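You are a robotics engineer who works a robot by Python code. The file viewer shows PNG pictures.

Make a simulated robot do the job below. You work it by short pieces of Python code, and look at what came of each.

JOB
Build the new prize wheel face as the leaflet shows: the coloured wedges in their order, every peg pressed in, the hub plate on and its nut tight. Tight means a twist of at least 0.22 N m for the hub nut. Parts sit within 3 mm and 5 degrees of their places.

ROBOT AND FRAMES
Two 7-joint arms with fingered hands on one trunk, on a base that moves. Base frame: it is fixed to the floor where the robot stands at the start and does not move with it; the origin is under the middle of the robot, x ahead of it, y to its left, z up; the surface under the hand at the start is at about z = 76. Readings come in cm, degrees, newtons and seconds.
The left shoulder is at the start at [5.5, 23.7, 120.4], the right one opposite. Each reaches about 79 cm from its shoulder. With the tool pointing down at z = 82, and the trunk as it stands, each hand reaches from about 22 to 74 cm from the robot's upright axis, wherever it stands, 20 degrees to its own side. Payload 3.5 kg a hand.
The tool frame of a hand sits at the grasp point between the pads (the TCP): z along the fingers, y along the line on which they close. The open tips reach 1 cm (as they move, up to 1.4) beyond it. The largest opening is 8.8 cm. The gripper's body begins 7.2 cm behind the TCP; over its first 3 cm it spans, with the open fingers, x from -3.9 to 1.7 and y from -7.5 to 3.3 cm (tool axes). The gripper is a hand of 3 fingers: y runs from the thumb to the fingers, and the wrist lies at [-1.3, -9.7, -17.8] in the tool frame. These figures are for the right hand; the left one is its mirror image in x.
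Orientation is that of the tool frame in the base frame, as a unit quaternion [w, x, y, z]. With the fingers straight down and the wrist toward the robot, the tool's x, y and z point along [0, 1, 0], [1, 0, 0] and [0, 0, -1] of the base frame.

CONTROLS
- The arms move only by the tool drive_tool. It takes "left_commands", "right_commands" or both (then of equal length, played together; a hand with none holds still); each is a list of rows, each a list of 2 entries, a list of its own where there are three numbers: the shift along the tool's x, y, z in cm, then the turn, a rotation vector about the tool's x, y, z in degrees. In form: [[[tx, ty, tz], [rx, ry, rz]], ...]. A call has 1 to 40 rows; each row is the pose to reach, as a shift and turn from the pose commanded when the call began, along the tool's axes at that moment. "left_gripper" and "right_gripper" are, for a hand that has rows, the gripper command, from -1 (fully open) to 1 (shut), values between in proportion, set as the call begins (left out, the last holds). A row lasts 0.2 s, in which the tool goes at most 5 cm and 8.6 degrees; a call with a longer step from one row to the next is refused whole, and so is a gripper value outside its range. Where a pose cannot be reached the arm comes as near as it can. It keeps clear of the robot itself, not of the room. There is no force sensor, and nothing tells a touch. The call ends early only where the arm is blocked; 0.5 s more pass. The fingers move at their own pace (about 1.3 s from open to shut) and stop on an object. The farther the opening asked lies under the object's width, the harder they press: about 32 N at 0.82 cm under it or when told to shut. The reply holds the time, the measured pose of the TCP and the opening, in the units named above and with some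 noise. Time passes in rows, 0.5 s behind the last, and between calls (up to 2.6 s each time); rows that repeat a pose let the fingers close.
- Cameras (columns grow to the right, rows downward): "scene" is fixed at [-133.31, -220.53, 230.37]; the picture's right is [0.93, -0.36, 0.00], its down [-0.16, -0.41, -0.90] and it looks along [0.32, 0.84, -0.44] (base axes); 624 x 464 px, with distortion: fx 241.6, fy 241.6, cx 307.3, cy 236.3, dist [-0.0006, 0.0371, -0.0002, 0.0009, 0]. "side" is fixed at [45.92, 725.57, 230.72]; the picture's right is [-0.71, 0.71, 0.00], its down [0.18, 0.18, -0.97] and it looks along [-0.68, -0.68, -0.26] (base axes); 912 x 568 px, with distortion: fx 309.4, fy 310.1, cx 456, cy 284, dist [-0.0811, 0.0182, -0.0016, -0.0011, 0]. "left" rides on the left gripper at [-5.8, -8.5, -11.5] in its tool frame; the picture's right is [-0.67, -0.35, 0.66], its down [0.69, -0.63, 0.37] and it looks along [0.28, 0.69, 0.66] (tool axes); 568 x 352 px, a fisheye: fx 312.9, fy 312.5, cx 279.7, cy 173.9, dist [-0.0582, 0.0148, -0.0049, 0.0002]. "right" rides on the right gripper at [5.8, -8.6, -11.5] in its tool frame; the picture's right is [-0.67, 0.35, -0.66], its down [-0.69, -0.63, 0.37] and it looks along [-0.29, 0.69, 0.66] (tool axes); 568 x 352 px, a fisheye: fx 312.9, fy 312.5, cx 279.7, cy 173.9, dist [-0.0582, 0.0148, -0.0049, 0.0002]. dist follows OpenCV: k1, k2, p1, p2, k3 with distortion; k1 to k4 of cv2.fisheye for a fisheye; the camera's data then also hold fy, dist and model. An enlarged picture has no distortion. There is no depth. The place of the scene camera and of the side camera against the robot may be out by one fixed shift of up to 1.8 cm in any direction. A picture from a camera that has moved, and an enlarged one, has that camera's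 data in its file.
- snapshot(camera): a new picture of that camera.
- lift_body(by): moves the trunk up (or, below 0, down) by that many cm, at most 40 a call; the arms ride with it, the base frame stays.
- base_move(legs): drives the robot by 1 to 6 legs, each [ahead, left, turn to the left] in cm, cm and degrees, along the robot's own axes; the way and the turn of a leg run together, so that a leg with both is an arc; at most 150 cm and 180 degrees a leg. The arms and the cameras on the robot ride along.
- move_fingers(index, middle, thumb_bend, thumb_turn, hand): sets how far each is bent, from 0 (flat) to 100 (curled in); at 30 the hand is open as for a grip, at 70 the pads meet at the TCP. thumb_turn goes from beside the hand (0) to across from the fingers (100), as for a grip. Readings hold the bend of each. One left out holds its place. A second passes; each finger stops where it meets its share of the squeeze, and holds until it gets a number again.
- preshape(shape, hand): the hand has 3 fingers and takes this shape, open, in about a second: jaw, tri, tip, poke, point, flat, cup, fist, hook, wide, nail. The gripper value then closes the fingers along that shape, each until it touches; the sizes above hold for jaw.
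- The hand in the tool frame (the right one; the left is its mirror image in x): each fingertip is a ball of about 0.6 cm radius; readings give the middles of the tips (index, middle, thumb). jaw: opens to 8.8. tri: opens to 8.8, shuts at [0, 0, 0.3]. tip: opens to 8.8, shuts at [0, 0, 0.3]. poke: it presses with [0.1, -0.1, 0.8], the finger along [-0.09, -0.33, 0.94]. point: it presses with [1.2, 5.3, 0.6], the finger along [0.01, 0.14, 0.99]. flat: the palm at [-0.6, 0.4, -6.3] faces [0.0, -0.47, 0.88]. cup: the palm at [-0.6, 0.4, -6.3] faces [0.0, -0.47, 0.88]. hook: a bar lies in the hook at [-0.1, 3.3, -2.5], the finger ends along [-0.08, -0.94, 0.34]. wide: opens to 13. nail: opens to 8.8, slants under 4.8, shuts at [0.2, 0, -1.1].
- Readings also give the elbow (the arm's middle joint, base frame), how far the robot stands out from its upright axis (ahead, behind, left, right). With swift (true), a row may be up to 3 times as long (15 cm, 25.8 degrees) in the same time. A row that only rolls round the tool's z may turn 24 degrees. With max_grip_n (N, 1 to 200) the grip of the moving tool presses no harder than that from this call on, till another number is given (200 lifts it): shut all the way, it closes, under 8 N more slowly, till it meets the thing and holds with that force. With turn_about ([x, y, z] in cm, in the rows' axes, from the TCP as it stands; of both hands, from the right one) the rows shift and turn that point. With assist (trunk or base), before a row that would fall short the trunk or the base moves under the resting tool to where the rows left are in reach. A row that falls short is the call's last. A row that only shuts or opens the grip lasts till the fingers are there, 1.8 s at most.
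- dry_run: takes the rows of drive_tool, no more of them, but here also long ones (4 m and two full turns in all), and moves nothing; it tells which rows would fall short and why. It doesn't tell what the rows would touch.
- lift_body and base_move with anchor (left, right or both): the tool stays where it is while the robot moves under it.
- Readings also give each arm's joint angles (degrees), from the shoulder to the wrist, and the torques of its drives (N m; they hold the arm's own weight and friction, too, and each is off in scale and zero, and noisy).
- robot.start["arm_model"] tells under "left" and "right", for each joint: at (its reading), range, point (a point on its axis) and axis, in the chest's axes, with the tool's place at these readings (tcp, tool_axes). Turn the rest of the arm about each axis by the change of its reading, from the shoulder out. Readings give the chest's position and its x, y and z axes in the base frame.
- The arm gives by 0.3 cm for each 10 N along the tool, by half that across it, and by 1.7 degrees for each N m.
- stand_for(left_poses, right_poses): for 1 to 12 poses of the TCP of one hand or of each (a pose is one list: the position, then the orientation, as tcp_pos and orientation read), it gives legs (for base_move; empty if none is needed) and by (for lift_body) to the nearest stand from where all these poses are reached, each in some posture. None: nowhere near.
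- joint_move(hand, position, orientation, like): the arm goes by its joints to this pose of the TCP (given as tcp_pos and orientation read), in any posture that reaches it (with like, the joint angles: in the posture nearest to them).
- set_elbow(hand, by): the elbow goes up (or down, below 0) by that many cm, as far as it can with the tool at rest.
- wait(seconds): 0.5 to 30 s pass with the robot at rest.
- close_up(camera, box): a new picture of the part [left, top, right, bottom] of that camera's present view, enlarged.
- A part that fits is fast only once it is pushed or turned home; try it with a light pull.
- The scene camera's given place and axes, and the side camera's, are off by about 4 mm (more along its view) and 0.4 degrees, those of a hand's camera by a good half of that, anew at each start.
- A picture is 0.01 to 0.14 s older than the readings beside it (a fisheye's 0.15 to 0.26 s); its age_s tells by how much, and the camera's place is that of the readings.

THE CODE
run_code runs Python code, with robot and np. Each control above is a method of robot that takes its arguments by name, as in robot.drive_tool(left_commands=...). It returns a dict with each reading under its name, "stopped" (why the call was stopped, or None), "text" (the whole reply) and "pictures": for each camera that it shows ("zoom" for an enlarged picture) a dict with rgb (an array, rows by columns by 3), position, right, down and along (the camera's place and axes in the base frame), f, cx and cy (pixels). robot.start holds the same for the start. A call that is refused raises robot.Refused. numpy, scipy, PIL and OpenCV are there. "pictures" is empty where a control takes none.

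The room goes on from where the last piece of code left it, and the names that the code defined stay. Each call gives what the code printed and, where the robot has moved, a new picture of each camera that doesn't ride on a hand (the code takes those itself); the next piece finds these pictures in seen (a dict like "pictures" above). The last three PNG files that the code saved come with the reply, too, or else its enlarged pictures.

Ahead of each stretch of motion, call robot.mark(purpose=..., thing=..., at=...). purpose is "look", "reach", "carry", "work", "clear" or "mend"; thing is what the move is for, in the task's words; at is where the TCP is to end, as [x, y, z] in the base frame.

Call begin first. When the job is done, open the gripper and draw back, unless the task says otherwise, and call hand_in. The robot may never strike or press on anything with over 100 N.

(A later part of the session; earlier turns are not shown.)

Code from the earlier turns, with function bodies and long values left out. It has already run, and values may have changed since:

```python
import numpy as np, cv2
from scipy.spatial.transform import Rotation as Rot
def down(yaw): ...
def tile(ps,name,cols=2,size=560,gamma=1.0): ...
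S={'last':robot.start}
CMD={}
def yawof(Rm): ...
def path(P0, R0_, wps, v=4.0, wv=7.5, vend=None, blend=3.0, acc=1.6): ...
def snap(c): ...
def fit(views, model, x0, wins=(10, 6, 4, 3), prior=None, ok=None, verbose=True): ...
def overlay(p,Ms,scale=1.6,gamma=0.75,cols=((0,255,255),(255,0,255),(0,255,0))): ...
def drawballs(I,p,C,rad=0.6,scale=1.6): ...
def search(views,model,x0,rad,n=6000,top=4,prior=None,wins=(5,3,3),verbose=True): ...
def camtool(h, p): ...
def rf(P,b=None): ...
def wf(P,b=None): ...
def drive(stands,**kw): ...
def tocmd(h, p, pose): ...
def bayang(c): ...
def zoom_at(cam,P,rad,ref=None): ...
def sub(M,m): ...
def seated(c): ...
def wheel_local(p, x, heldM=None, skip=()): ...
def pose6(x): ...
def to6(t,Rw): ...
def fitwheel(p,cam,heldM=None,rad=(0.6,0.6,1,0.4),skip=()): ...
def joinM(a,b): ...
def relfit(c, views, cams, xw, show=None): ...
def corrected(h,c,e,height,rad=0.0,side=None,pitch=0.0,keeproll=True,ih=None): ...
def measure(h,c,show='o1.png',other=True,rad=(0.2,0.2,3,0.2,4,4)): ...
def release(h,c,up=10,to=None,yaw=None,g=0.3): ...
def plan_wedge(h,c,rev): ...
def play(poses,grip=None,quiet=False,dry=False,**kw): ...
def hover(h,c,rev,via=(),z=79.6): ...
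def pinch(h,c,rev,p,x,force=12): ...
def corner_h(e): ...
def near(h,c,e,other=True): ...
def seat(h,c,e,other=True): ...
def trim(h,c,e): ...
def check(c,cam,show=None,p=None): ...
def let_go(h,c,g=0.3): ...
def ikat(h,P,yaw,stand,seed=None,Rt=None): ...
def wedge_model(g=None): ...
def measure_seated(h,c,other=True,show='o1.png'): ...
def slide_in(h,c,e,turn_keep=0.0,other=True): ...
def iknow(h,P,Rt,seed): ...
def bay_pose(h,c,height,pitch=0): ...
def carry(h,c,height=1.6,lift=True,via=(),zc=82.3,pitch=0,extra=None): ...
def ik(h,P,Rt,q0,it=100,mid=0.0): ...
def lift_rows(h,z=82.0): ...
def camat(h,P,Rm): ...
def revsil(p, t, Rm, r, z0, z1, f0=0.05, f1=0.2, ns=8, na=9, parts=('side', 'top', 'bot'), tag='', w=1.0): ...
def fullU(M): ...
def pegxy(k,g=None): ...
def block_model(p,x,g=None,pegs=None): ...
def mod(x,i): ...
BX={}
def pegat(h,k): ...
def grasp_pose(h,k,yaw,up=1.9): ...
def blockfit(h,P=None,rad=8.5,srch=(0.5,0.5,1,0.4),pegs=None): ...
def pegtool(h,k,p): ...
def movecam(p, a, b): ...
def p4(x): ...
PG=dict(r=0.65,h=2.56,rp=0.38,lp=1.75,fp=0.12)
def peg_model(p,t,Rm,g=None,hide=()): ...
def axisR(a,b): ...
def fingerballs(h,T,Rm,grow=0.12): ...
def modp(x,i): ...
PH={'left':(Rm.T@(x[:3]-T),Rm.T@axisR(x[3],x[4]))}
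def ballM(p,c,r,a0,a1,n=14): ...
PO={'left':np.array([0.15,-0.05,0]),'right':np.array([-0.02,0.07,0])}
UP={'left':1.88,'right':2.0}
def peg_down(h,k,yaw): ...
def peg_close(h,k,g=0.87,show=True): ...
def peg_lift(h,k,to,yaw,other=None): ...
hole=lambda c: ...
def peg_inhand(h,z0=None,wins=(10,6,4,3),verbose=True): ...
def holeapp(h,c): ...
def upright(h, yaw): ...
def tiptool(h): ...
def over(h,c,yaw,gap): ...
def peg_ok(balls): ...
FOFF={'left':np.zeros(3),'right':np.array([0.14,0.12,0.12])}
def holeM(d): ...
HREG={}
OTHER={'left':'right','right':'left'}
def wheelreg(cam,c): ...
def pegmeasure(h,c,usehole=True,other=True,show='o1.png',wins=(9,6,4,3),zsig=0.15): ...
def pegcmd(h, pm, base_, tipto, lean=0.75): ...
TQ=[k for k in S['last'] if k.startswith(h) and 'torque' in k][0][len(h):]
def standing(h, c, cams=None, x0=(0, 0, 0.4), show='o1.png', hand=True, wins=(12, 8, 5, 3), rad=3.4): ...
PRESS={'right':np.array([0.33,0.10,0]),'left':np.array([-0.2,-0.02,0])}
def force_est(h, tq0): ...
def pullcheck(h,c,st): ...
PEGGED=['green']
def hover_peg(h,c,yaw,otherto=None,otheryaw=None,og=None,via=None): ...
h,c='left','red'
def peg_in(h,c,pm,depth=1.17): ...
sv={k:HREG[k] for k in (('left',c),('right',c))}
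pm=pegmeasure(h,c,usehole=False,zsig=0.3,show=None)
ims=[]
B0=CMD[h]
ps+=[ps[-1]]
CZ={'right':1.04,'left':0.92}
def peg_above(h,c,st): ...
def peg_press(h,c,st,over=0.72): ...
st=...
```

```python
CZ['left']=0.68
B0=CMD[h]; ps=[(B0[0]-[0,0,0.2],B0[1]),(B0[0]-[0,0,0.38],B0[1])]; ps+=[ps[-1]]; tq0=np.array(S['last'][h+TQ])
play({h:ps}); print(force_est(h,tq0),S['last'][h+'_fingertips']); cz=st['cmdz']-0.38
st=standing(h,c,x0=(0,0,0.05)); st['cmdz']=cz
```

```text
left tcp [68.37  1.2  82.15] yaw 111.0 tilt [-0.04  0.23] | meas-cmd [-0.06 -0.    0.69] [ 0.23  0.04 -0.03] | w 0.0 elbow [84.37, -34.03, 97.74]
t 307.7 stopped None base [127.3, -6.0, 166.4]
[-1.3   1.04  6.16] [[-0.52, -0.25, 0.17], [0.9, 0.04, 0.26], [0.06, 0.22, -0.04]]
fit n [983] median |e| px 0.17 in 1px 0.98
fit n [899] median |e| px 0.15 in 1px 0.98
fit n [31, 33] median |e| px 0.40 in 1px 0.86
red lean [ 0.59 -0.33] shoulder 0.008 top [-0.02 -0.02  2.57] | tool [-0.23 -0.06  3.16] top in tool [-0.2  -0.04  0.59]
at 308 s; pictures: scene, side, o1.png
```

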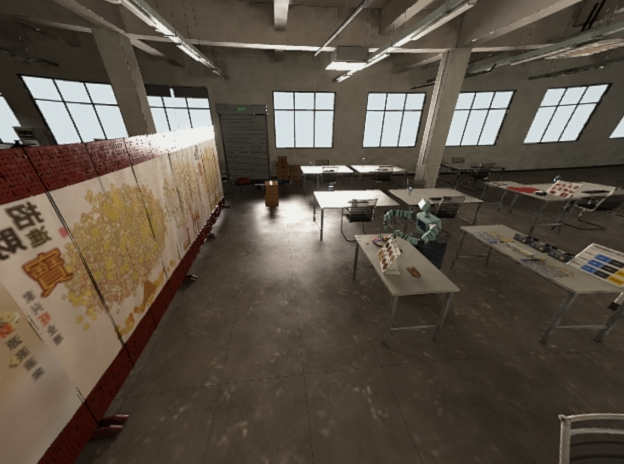

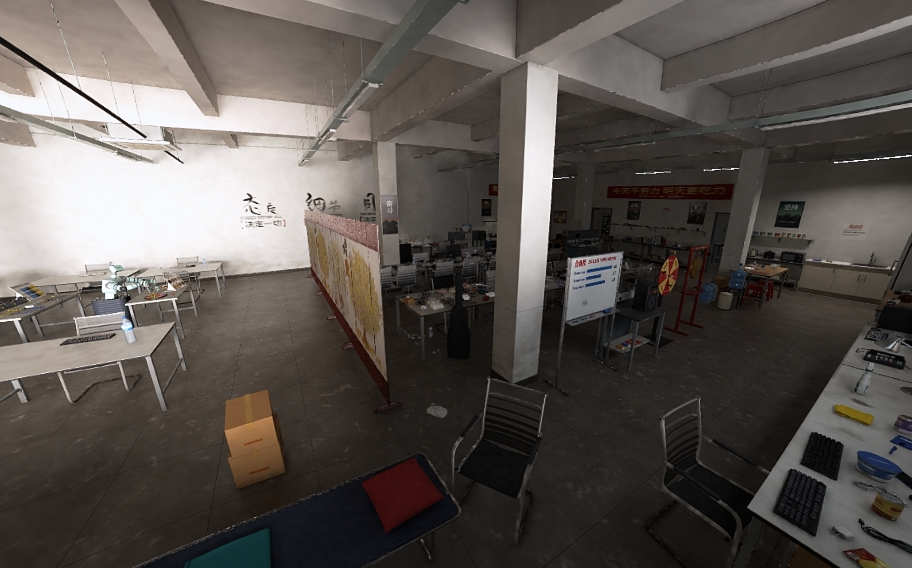

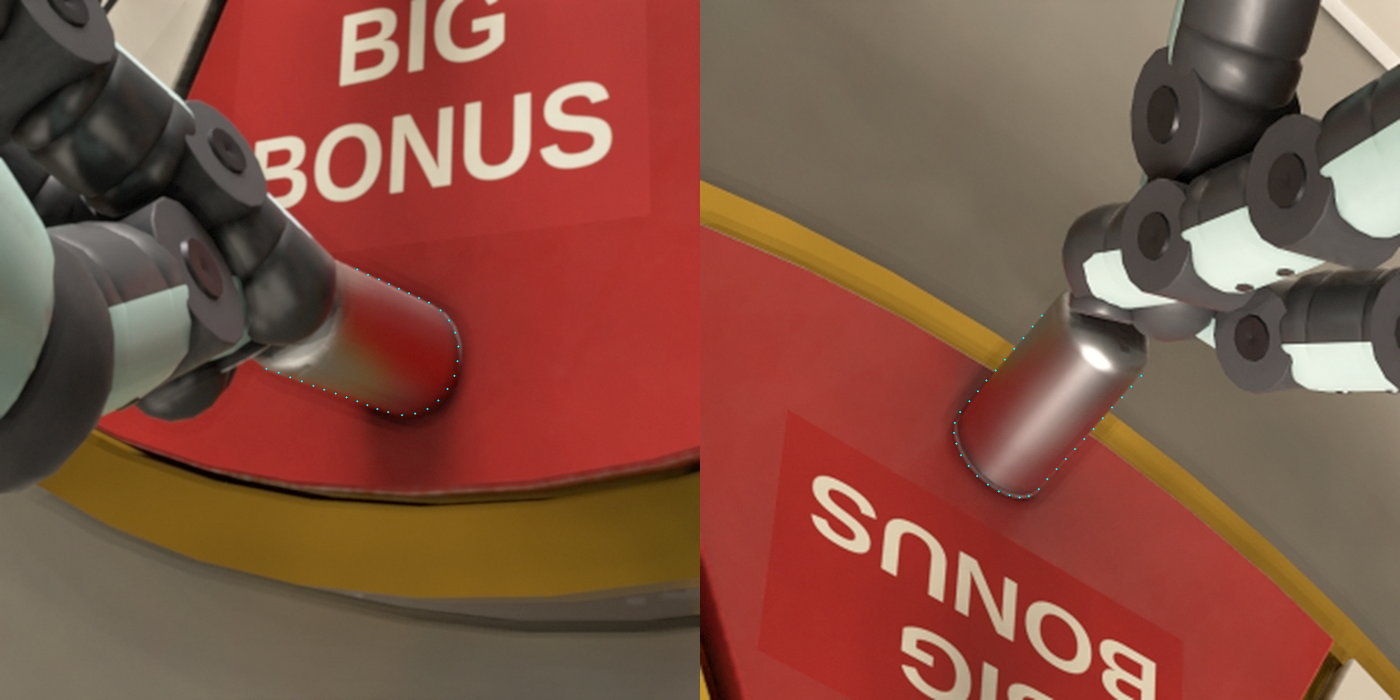

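```python
B0=CMD[h]; ps=[(B0[0]-[0,0,0.2],B0[1]),(B0[0]-[0,0,0.35],B0[1])]; ps+=[ps[-1]]; tq0=np.array(S['last'][h+TQ]); Vprev=st['V']
play({h:ps}); print(force_est(h,tq0),S['last'][h+'_fingertips']); cz=st['cmdz']-0.35
st=standing(h,c,x0=(0,0,0.0)); st['cmdz']=cz
def pegheight(c,cam,show=None):
    # shoulder height from one camera, the peg taken as upright on the hole
    reg=wheelreg(cam,c); q=zoom_at(cam,reg[0]+[0,0,1.3],2.4); v=movecam(q,reg,(np.zeros(3),np.eye(3))); v['floor']=0.05
    m=lambda x,i:sub(peg_model(v,np.array([x[1],x[2],x[0]]),np.eye(3)),np.char.startswith(peg_model(v,np.zeros(3),np.eye(3))['tag'],'body'))
    x=fit([v],m,[0,0,0],wins=(10,6,4,3),prior=lambda x:x[1:]/0.003,verbose=False); return x,overlay(v,m(x,0))
x1,i1=pegheight('red','right'); x2,i2=pegheight('green','left'); print(x1,x2); tile([i1,i2],'o2.png',size=600)
```

```text
left tcp [68.37  1.23 82.13] yaw 111.0 tilt [-0.31  0.41] | meas-cmd [-0.06  0.03  1.02] [ 0.41  0.31 -0.03] | w 0.0 elbow [84.28, -33.47, 97.44]
t 308.4 stopped None base [127.3, -6.0, 166.4]
[-1.18 -0.3   8.37] [[-0.48, -0.18, 0.11], [0.9, 0.04, 0.26], [0.18, 0.13, 0.03]]
fit n [994] median |e| px 0.16 in 1px 0.98
fit n [888] median |e| px 0.15 in 1px 0.98
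fit n [32, 34] median |e| px 0.30 in 1px 0.83
red lean [0.12 0.04] shoulder 0.002 top [-0.04 -0.01  2.56] | tool [-0.22 -0.04  3.15] top in tool [-0.18 -0.05  0.58]
fit n [894] median |e| px 0.16 in 1px 0.98
Traceback (most recent call last):
  File "code123", line 9, in <module>
    x1,i1=pegheight('red','right'); x2,i2=pegheight('green','left'); print(x1,x2); tile([i1,i2],'o2.png',size=600)
          ~~~~~~~~~^^^^^^^^^^^^^^^
  File "code123", line 8, in pegheight
    x=fit([v],m,[0,0,0],wins=(10,6,4,3),prior=lambda x:x[1:]/0.003,verbose=False); return x,overlay(v,m(x,0))
  File "code15", line 59, in fit
    ms=[find_edges(p,model(x,i),win,ok) for i,p in enumerate(views)]
        ~~~~~~~~~~^^^^^^^^^^^^^^^^^^^^^
  File "code15", line 35, in find_edges
    uv=proj(p,P); T=np.cross(M['U'],N); t=proj(p,P+0.02*T)-uv; t/=np.linalg.norm(t,axis=1,keepdims=True)+1e-12
                    ~~~~~~~~^^^^^^^^^^
ValueError: shape mismatch: objects cannot be broadcast to a single shape.  Mismatch is between arg 0 with shape (77,) and arg 1 with shape (46,).
at 308 s; pictures: scene, side, o1.png
```

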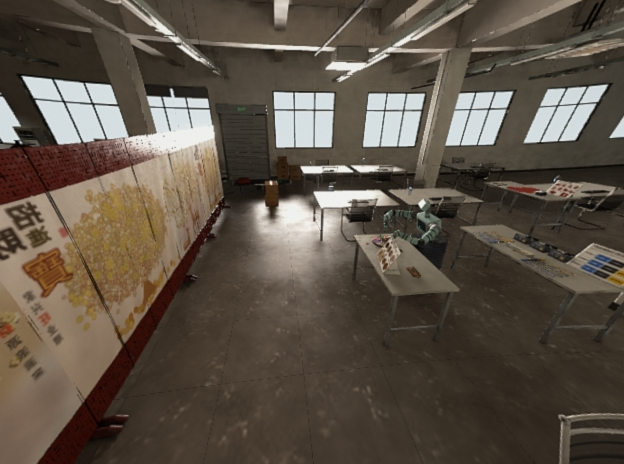

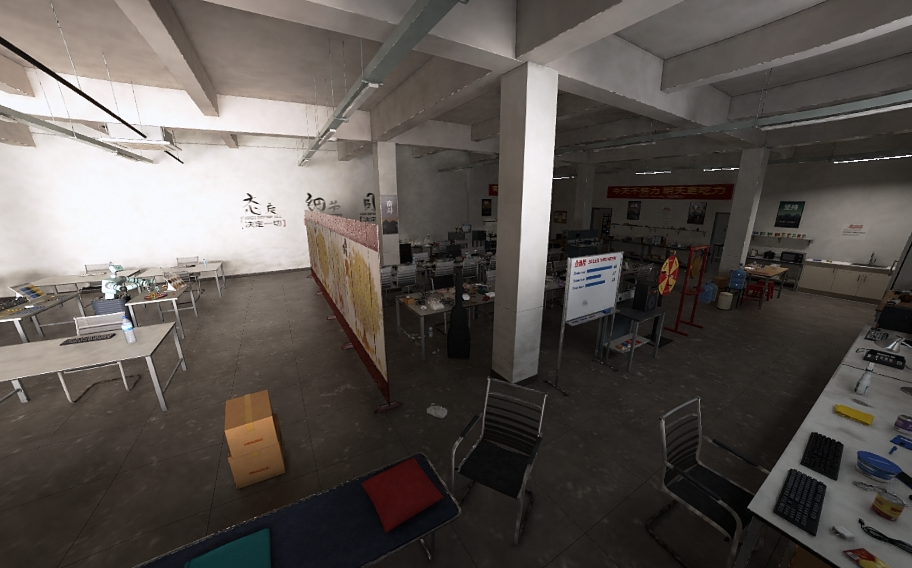

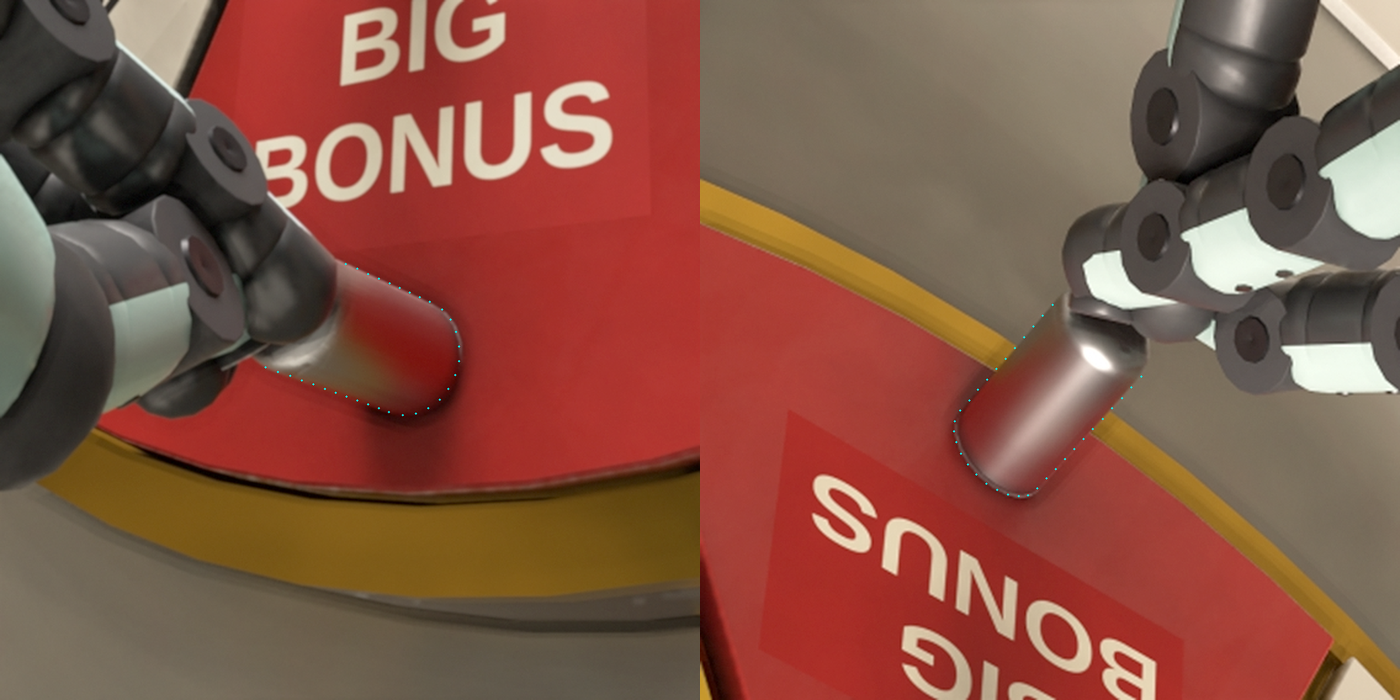

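```python
def sub(M,m): return {k:(v[m] if (k!='U' or np.ndim(v)==2) else v) for k,v in M.items()}
CZ['left']=0.6; PEGGED.append('red')
def peg_leave(h,to,yaw):
    P,Rm=CMD[h]; robot.mark(purpose='clear',thing='peg',at=[float(a) for a in to])
    play({h:path(P,Rm,[(P+[0,0,1.8],None)],v=0.9,vend=0.9)[:2]},quiet=True) if False else None
    ps=path(P,Rm,[(P+[0,0,4.5],None),(to,down(yaw))],v=2.4,acc=1.1,blend=1.5); return ps
ps=peg_leave('left',wf([56,13,88]),166-45); play({'left':ps})
x1,i1=pegheight('red','right'); x2,i2=pegheight('green','left'); x3,i3=pegheight('red','left'); print(x1,x2,x3); tile([i1,i2,i3],'o2.png',cols=3,size=500)
robot.mark(purpose='reach',thing='pegs',at=[float(a) for a in pegat('left',(1,2))+[0,0,8]])
drive([(124.9,-29.5,166.0)])
for cam in('left','right'): p=blockfit(cam,srch=(1.0,1.0,1.5,0.4)); print(BX[cam],rf(pegat(cam,(1,2))))
tile([snap('left'),snap('right')],'o1.png',size=700)
```

```text
left tcp [69.8  -5.56 87.81] yaw 120.9 tilt [-0.14  0.08] | meas-cmd [-0.01 -0.09 -0.19] [ 0.08  0.14 -0.15] | w 0.0 elbow [85.68, -40.64, 101.67]
t 310.4 stopped None base [127.3, -6.0, 166.4]
fit n [892] median |e| px 0.15 in 1px 0.98
fit n [1159] median |e| px 0.18 in 1px 0.99
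fit n [992] median |e| px 0.16 in 1px 0.99
[ 0.05 -0.    0.  ] [-0.09 -0.   -0.  ] [-0.05 -0.   -0.  ]
legs [[0.26, 54.47, -0.4]]
at v,u [124.72 -28.66] heading 165.7 stopped None t 313.7
fit n [246] median |e| px 0.22 in 1px 0.93
[ 57.75 -56.43 -14.49  78.26] [56.97 14.2  78.26]
fit n [263] median |e| px 0.28 in 1px 0.87
[ 57.35 -56.81 -14.57  77.99] [57.27 14.67 77.99]
at 314 s; pictures: scene, side, o2.png, o1.png
```

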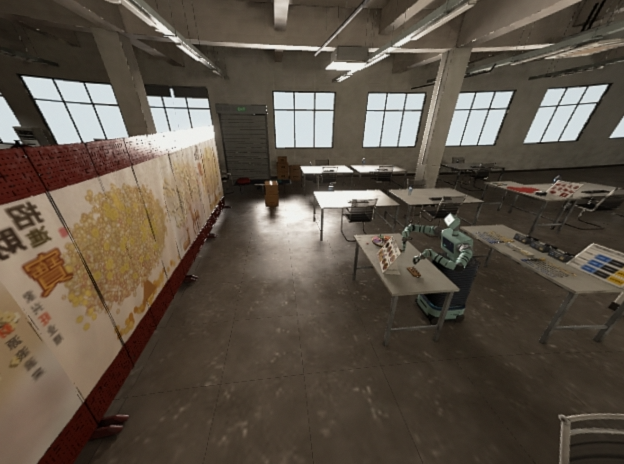

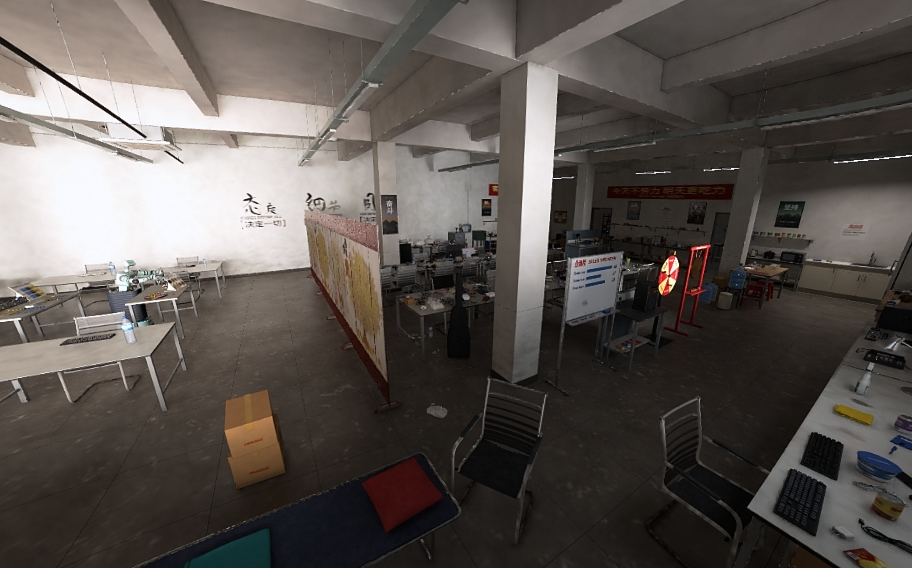

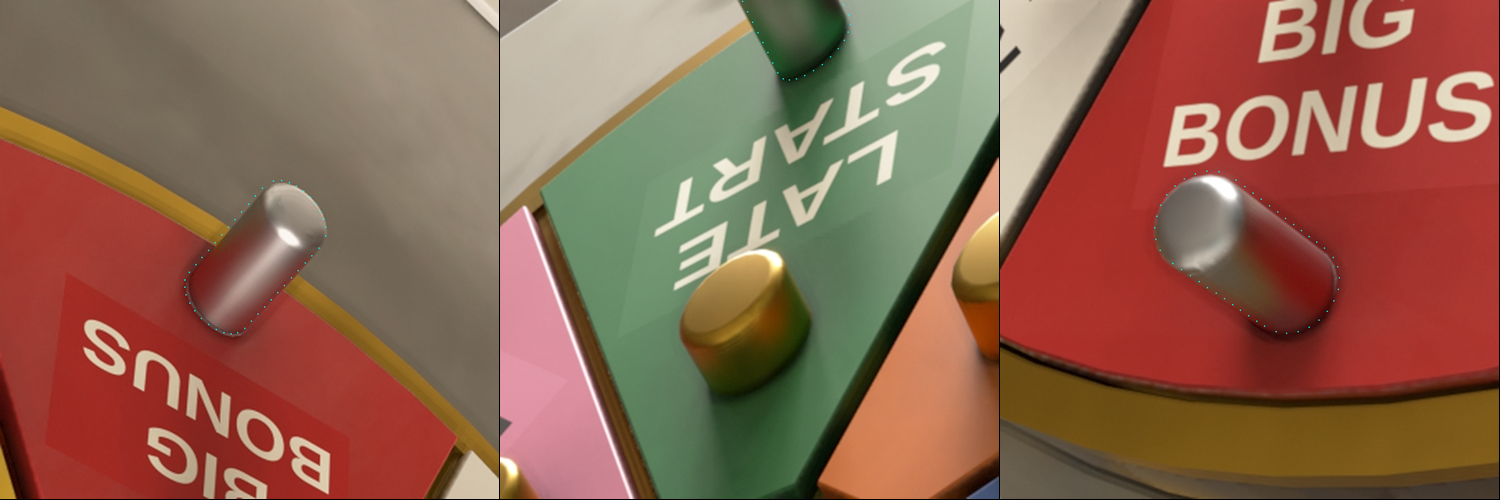

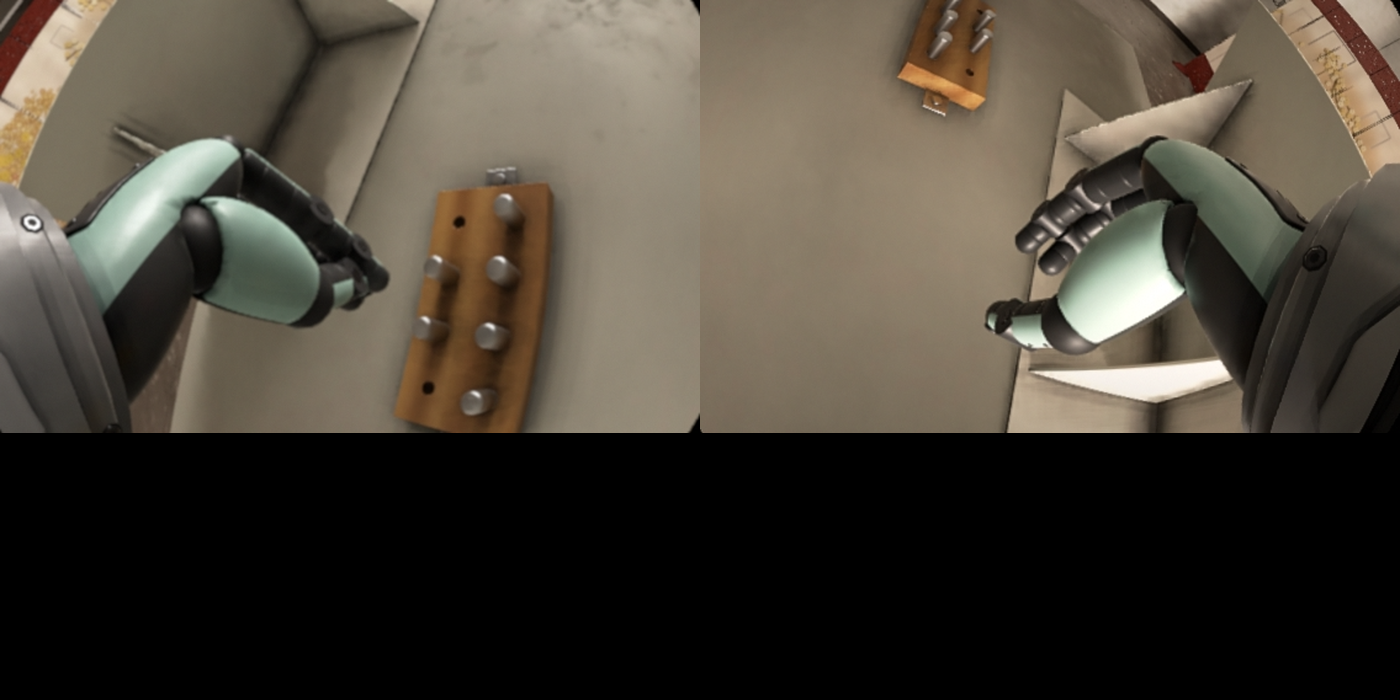

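```python
def peg_take(h,k,yaw,via=(),also=None):
    P0=np.array([BX[h][0],BX[h][1],79]); Pg,Rg=grasp_pose(h,k,yaw,UP[h]); p=blockfit(h,0.5*(Pg+P0))
    Pg,Rg=grasp_pose(h,k,yaw,UP[h]); Pc,Rc_=tocmd(h,p,(Pg,Rg)); Rc_=down(yaw)
    robot.mark(purpose='reach',thing='peg',at=[float(a) for a in Pc])
    ps=path(*CMD[h],list(via)+[(Pc+[0,0,4.0],Rc_),(Pc,Rc_)],v=2.2,acc=0.8,vend=0.4,blend=1.2); ps+=[ps[-1]]*2
    play({h:ps},{h:0.42},quiet=True)
    p=blockfit(h,0.5*(Pg+P0)); t=pegtool(h,k,p)[0]; d=t-PO[h]-[0,0,UP[h]]; print('peg in tool',t,'off',d)
    if np.hypot(d[0],d[1])>0.09:
        play({h:[(Pc+Rc_@[d[0],d[1],0],Rc_)]},quiet=True); print('trimmed')
    peg_close(h,k); PH[h]=(PO[h]+[0,0,t[2]-0.03],np.diag([1.,-1,-1]))
peg_take('left',(1,2),166-45)
```

```text
fit n [248] median |e| px 0.23 in 1px 0.91
fit n [254] median |e| px 0.23 in 1px 0.87
peg in tool [ 0.26 -0.06  1.88] off [ 0.11 -0.01 -0.  ]
trimmed
0.82 [[-0.57, 0.59, 0.15], [0.96, 0.96, 0.26], [-0.14, -0.71, 0.08]]
fit n [246] median |e| px 0.25 in 1px 0.85
[ 0.11 -0.07  1.94]
fit n [253] median |e| px 0.26 in 1px 0.87
at 318 s; pictures: scene, side, o1.png
```

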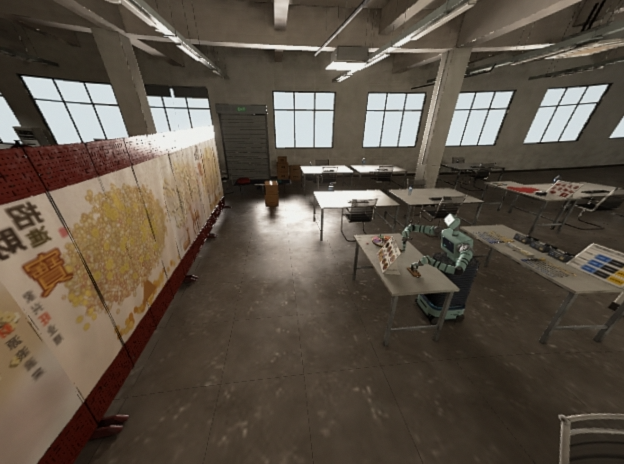

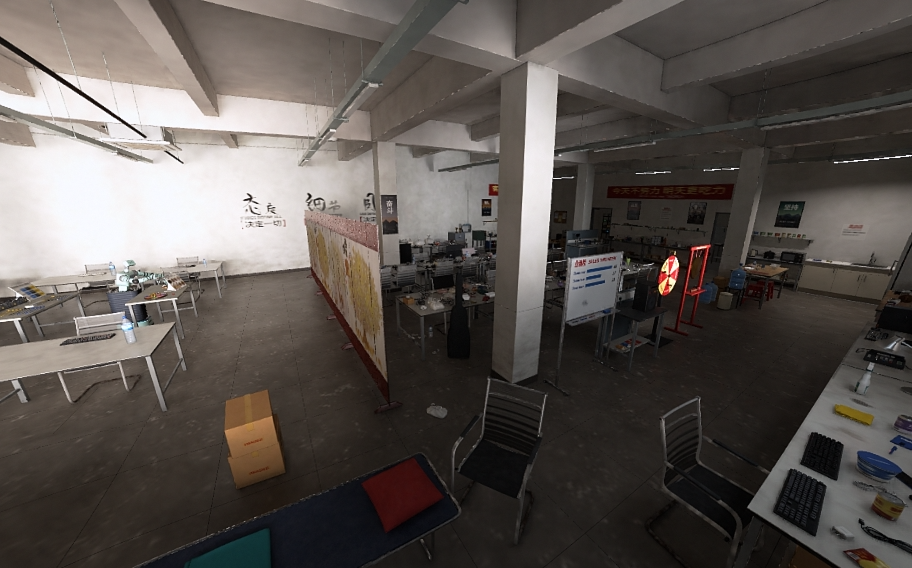

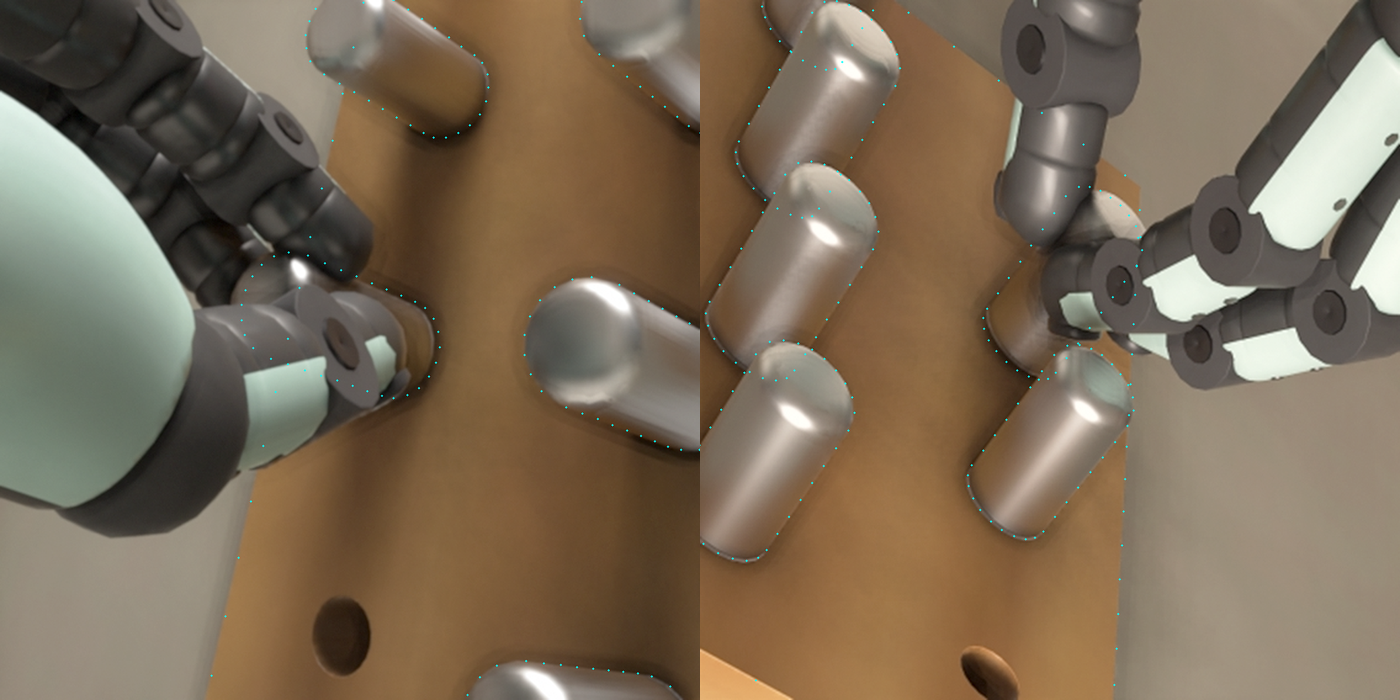

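```python
def grip_pose(h,k,show='o1.png'):
    o=OTHER[h]; blockfit(h); blockfit(o); Pk=pegat(h,k)
    V=[zoom_at(h,Pk+[0,0,1.3],2.6),movecam(zoom_at(o,pegat(o,k)+[0,0,1.3],2.8),p4(BX[o]),p4(BX[h]))]
    for v in V: v['floor']=Pk[2]+0.05
    T,Rm=camtool(h,V[0]); ok=peg_ok(fingerballs(h,T+Rm@FOFF[h],Rm,grow=0.05)); A0=np.diag([1.,-1,-1]); f0=Rm.T@(Pk-T)
    m=lambda x,i:peg_model(V[i],T+Rm@x[:3],Rm@axisR(x[3],x[4])@A0)
    x=fit(V,m,np.r_[f0,0,0],wins=(14,9,6,4,3),ok=ok,prior=lambda x:np.r_[(x[:3]-f0)/0.1,x[3:]/8]); A=axisR(x[3],x[4])@A0
    print('hole',f0,'foot',x[:3],'lean',np.degrees(A[:2,2]),'at the tips',x[:3]+(x[2]-0.3)*A[:,2])
    if show: tile([drawballs(overlay(v,sub(m(x,i),ok(v,m(x,i)))),v,np.array(S['last'][h+'_fingertips'])@Rm.T+T+Rm@FOFF[h]) for i,v in enumerate(V)],show,size=800)
    return x[:3],A
gp=grip_pose('left',(1,2))
```

```text
fit n [247] median |e| px 0.25 in 1px 0.86
fit n [255] median |e| px 0.33 in 1px 0.83
fit n [24, 24] median |e| px 0.33 in 1px 0.88
hole [ 0.11 -0.07  1.94] foot [ 0.15 -0.08  1.89] lean [2.6  2.57] at the tips [ 0.22 -0.    0.3 ]
at 318 s; pictures: o1.png
```

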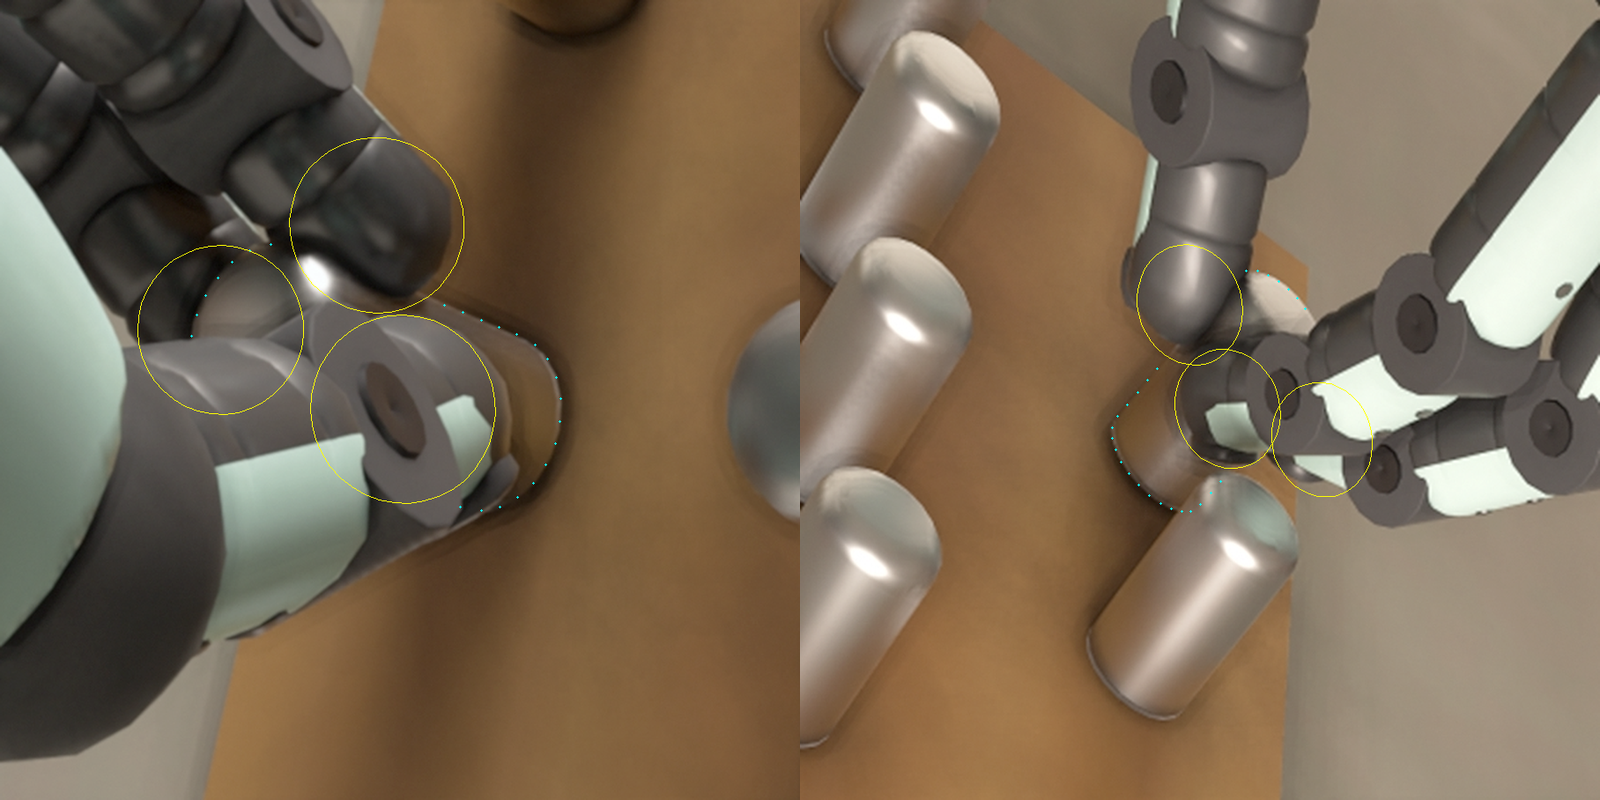

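```python
PH['left']=gp
Pg,Rg=grasp_pose('right',(1,1),166+45,UP['right'])
po=path(*CMD['right'],[(Pg+[0,0,7]+Rg@[0,-2,0],Rg),(Pg+[0,0,4.5],Rg)],v=3,acc=1.2,blend=2); po=[CMD['right']]*2+po+[po[-1]]*2
peg_lift('left',(1,2),wf([55,28,88]),166-55,other=po)
im=peg_inhand('left'); im.save('o2.png')
peg_take('right',(1,1),166+45); gp=grip_pose('right',(1,1))
```

```text
left tcp [ 53.81 -71.7   88.17] yaw 111.1 tilt [-0.11 -0.02] | meas-cmd [-0.07 -0.2   0.17] [-0.02  0.11  0.09] | w 0.74 elbow [77.77, -99.92, 103.58]
right tcp [ 55.79 -54.79  84.4 ] yaw -149.2 tilt [0.01 0.26] | meas-cmd [-0.12 -0.14 -0.1 ] [ 0.26 -0.01 -0.18] | w 2.43 elbow [80.69, -25.59, 102.06]
t 321.3 stopped None base [114.09, -57.95, 165.7]
0.74 [[-0.44, 0.87, 0.33], [0.99, 0.89, 0.29], [0.02, -0.87, 0.09]]
fit n [32] median |e| px 0.26 in 1px 0.88
left foot [ 0.24 -0.13  1.89] lean deg [-1.4  5.1] tip [ 0.28 -0.27  3.44]
fit n [230] median |e| px 0.24 in 1px 0.89
fit n [226] median |e| px 0.23 in 1px 0.89
peg in tool [0.06 0.12 2.05] off [0.08 0.05 0.05]
trimmed
0.67 [[0.56, 0.64, 0.31], [-0.92, 0.91, 0.34], [-0.01, -0.99, 0.18]]
fit n [221] median |e| px 0.23 in 1px 0.85
[-0.06  0.09  2.05]
fit n [214] median |e| px 0.26 in 1px 0.92
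fit n [223] median |e| px 0.22 in 1px 0.89
fit n [212] median |e| px 0.24 in 1px 0.91
fit n [19, 26] median |e| px 0.47 in 1px 0.76
hole [-0.06  0.09  2.05] foot [-0.07  0.2   2.06] lean [-2.2   0.27] at the tips [-0.13  0.21  0.3 ]
at 325 s; pictures: scene, side, o2.png, o1.png
```

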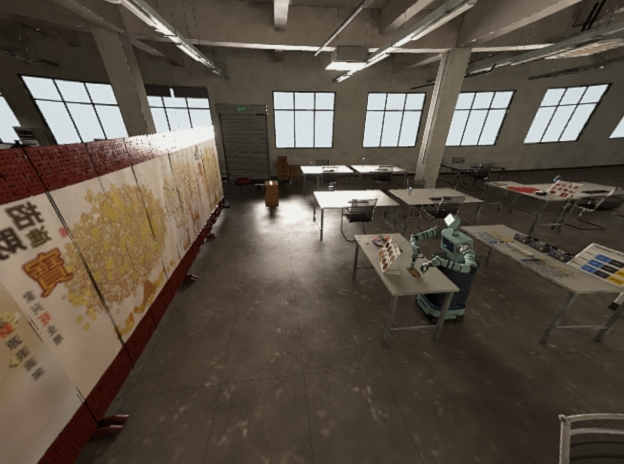

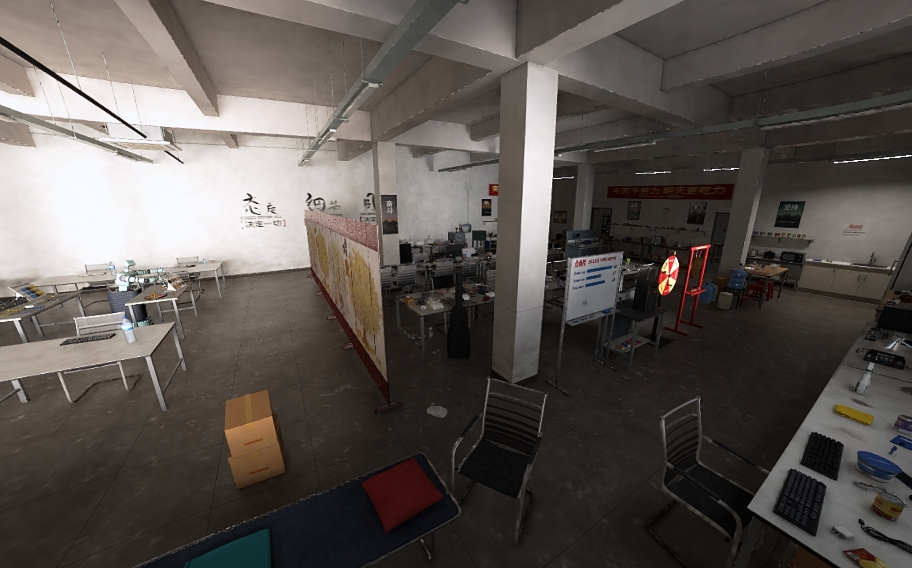

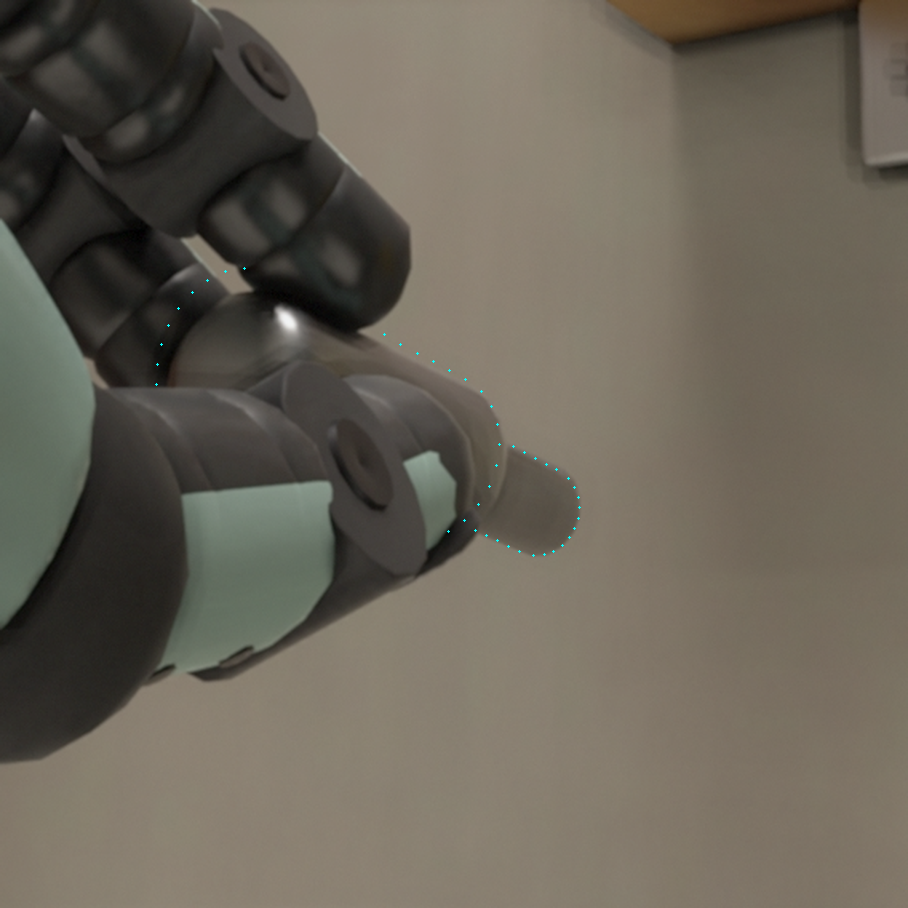

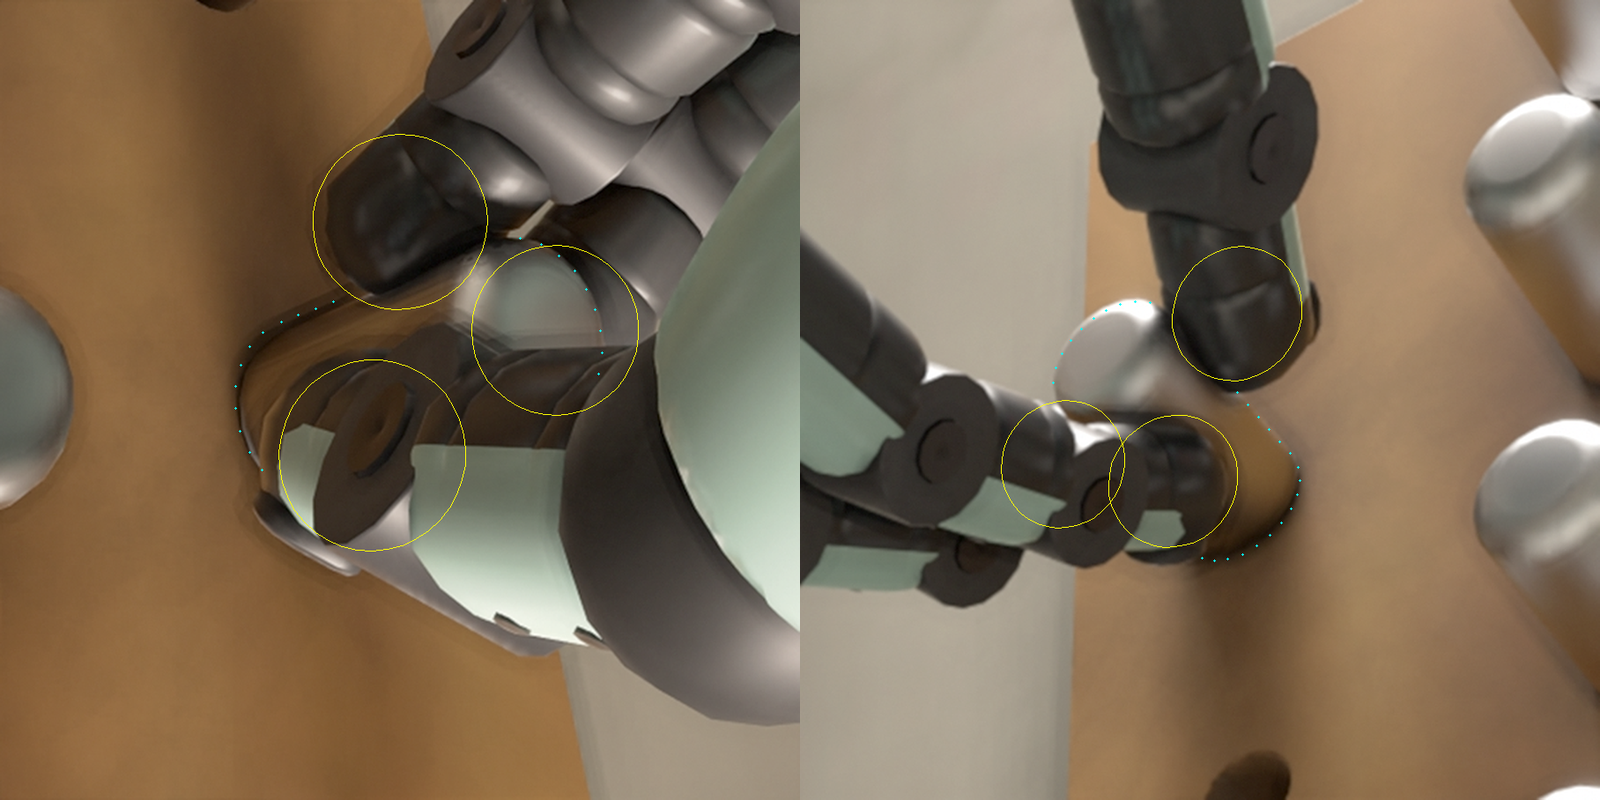

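```python
PH['right']=gp
def peg_inhand(h,z0=None,verbose=True,rad=(0.15,0.15,0.02,5,5)):
    p=zoom_at(h,CMD[h][0]+CMD[h][1]@[0,0,1.5],3.2); T,Rm=camtool(h,p); f0,A0=PH[h]; z0=f0[2] if z0 is None else z0
    ok=peg_ok(fingerballs(h,T+Rm@FOFF[h],Rm,grow=0.06))
    m=lambda x,i:peg_model(p,T+Rm@x[:3],Rm@axisR(x[3],x[4])@A0); keep=ok(p,m(np.r_[f0,0,0],0)); mk=lambda x,i:sub(m(x,i),keep)
    pr=lambda x:[(x[2]-z0)/0.02,x[3]/8,x[4]/8]
    x=search([p],mk,np.r_[f0,0,0],rad,n=3000,top=6,prior=pr,verbose=False); x=fit([p],m,x,wins=(3,3),ok=ok,prior=pr,verbose=verbose)
    A=axisR(x[3],x[4])@A0; PH[h]=(x[:3],A); M=m(x,0)
    if verbose: print(h,'foot',x[:3],'lean deg',np.degrees(A[:2,2]),'tip',x[:3]-PG['lp']*A[:,2],'at the tips',x[:3]+(x[2]-0.3)*A[:,2])
    return overlay(p,sub(M,ok(p,M)))
peg_lift('right',(1,1),wf([56,-2,88]),166+40)
PH['left']=(np.array([0.24,-0.13,1.89]),axisR(2.5,-2.5)@np.diag([1.,-1,-1])); print(np.degrees(PH['left'][1][:2,2]))
tile([peg_inhand('left'),peg_inhand('right')],'o1.png',size=700)
```

```text
right tcp [ 60.44 -42.27  88.04] yaw -154.0 tilt [-0.07  0.32] | meas-cmd [ 0.12 -0.09  0.04] [ 0.32  0.07 -0.01] | w 0.75 elbow [86.17, -14.39, 103.83]
t 328.1 stopped None base [114.09, -57.95, 165.7]
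0.75 [[0.56, 0.64, 0.31], [-0.99, 0.9, 0.33], [-0.01, -0.9, 0.19]]
[2.5 2.5]
fit n [41] median |e| px 0.33 in 1px 0.85
left foot [ 0.18 -0.19  1.89] lean deg [ 0.11 -0.62] tip [ 0.18 -0.18  3.45] at the tips [ 0.19 -0.21  0.3 ]
fit n [40] median |e| px 0.47 in 1px 0.88
right foot [-0.21  0.15  2.06] lean deg [-0.35  3.13] tip [-0.2   0.06  3.62] at the tips [-0.22  0.25  0.3 ]
at 328 s; pictures: scene, side, o1.png
```

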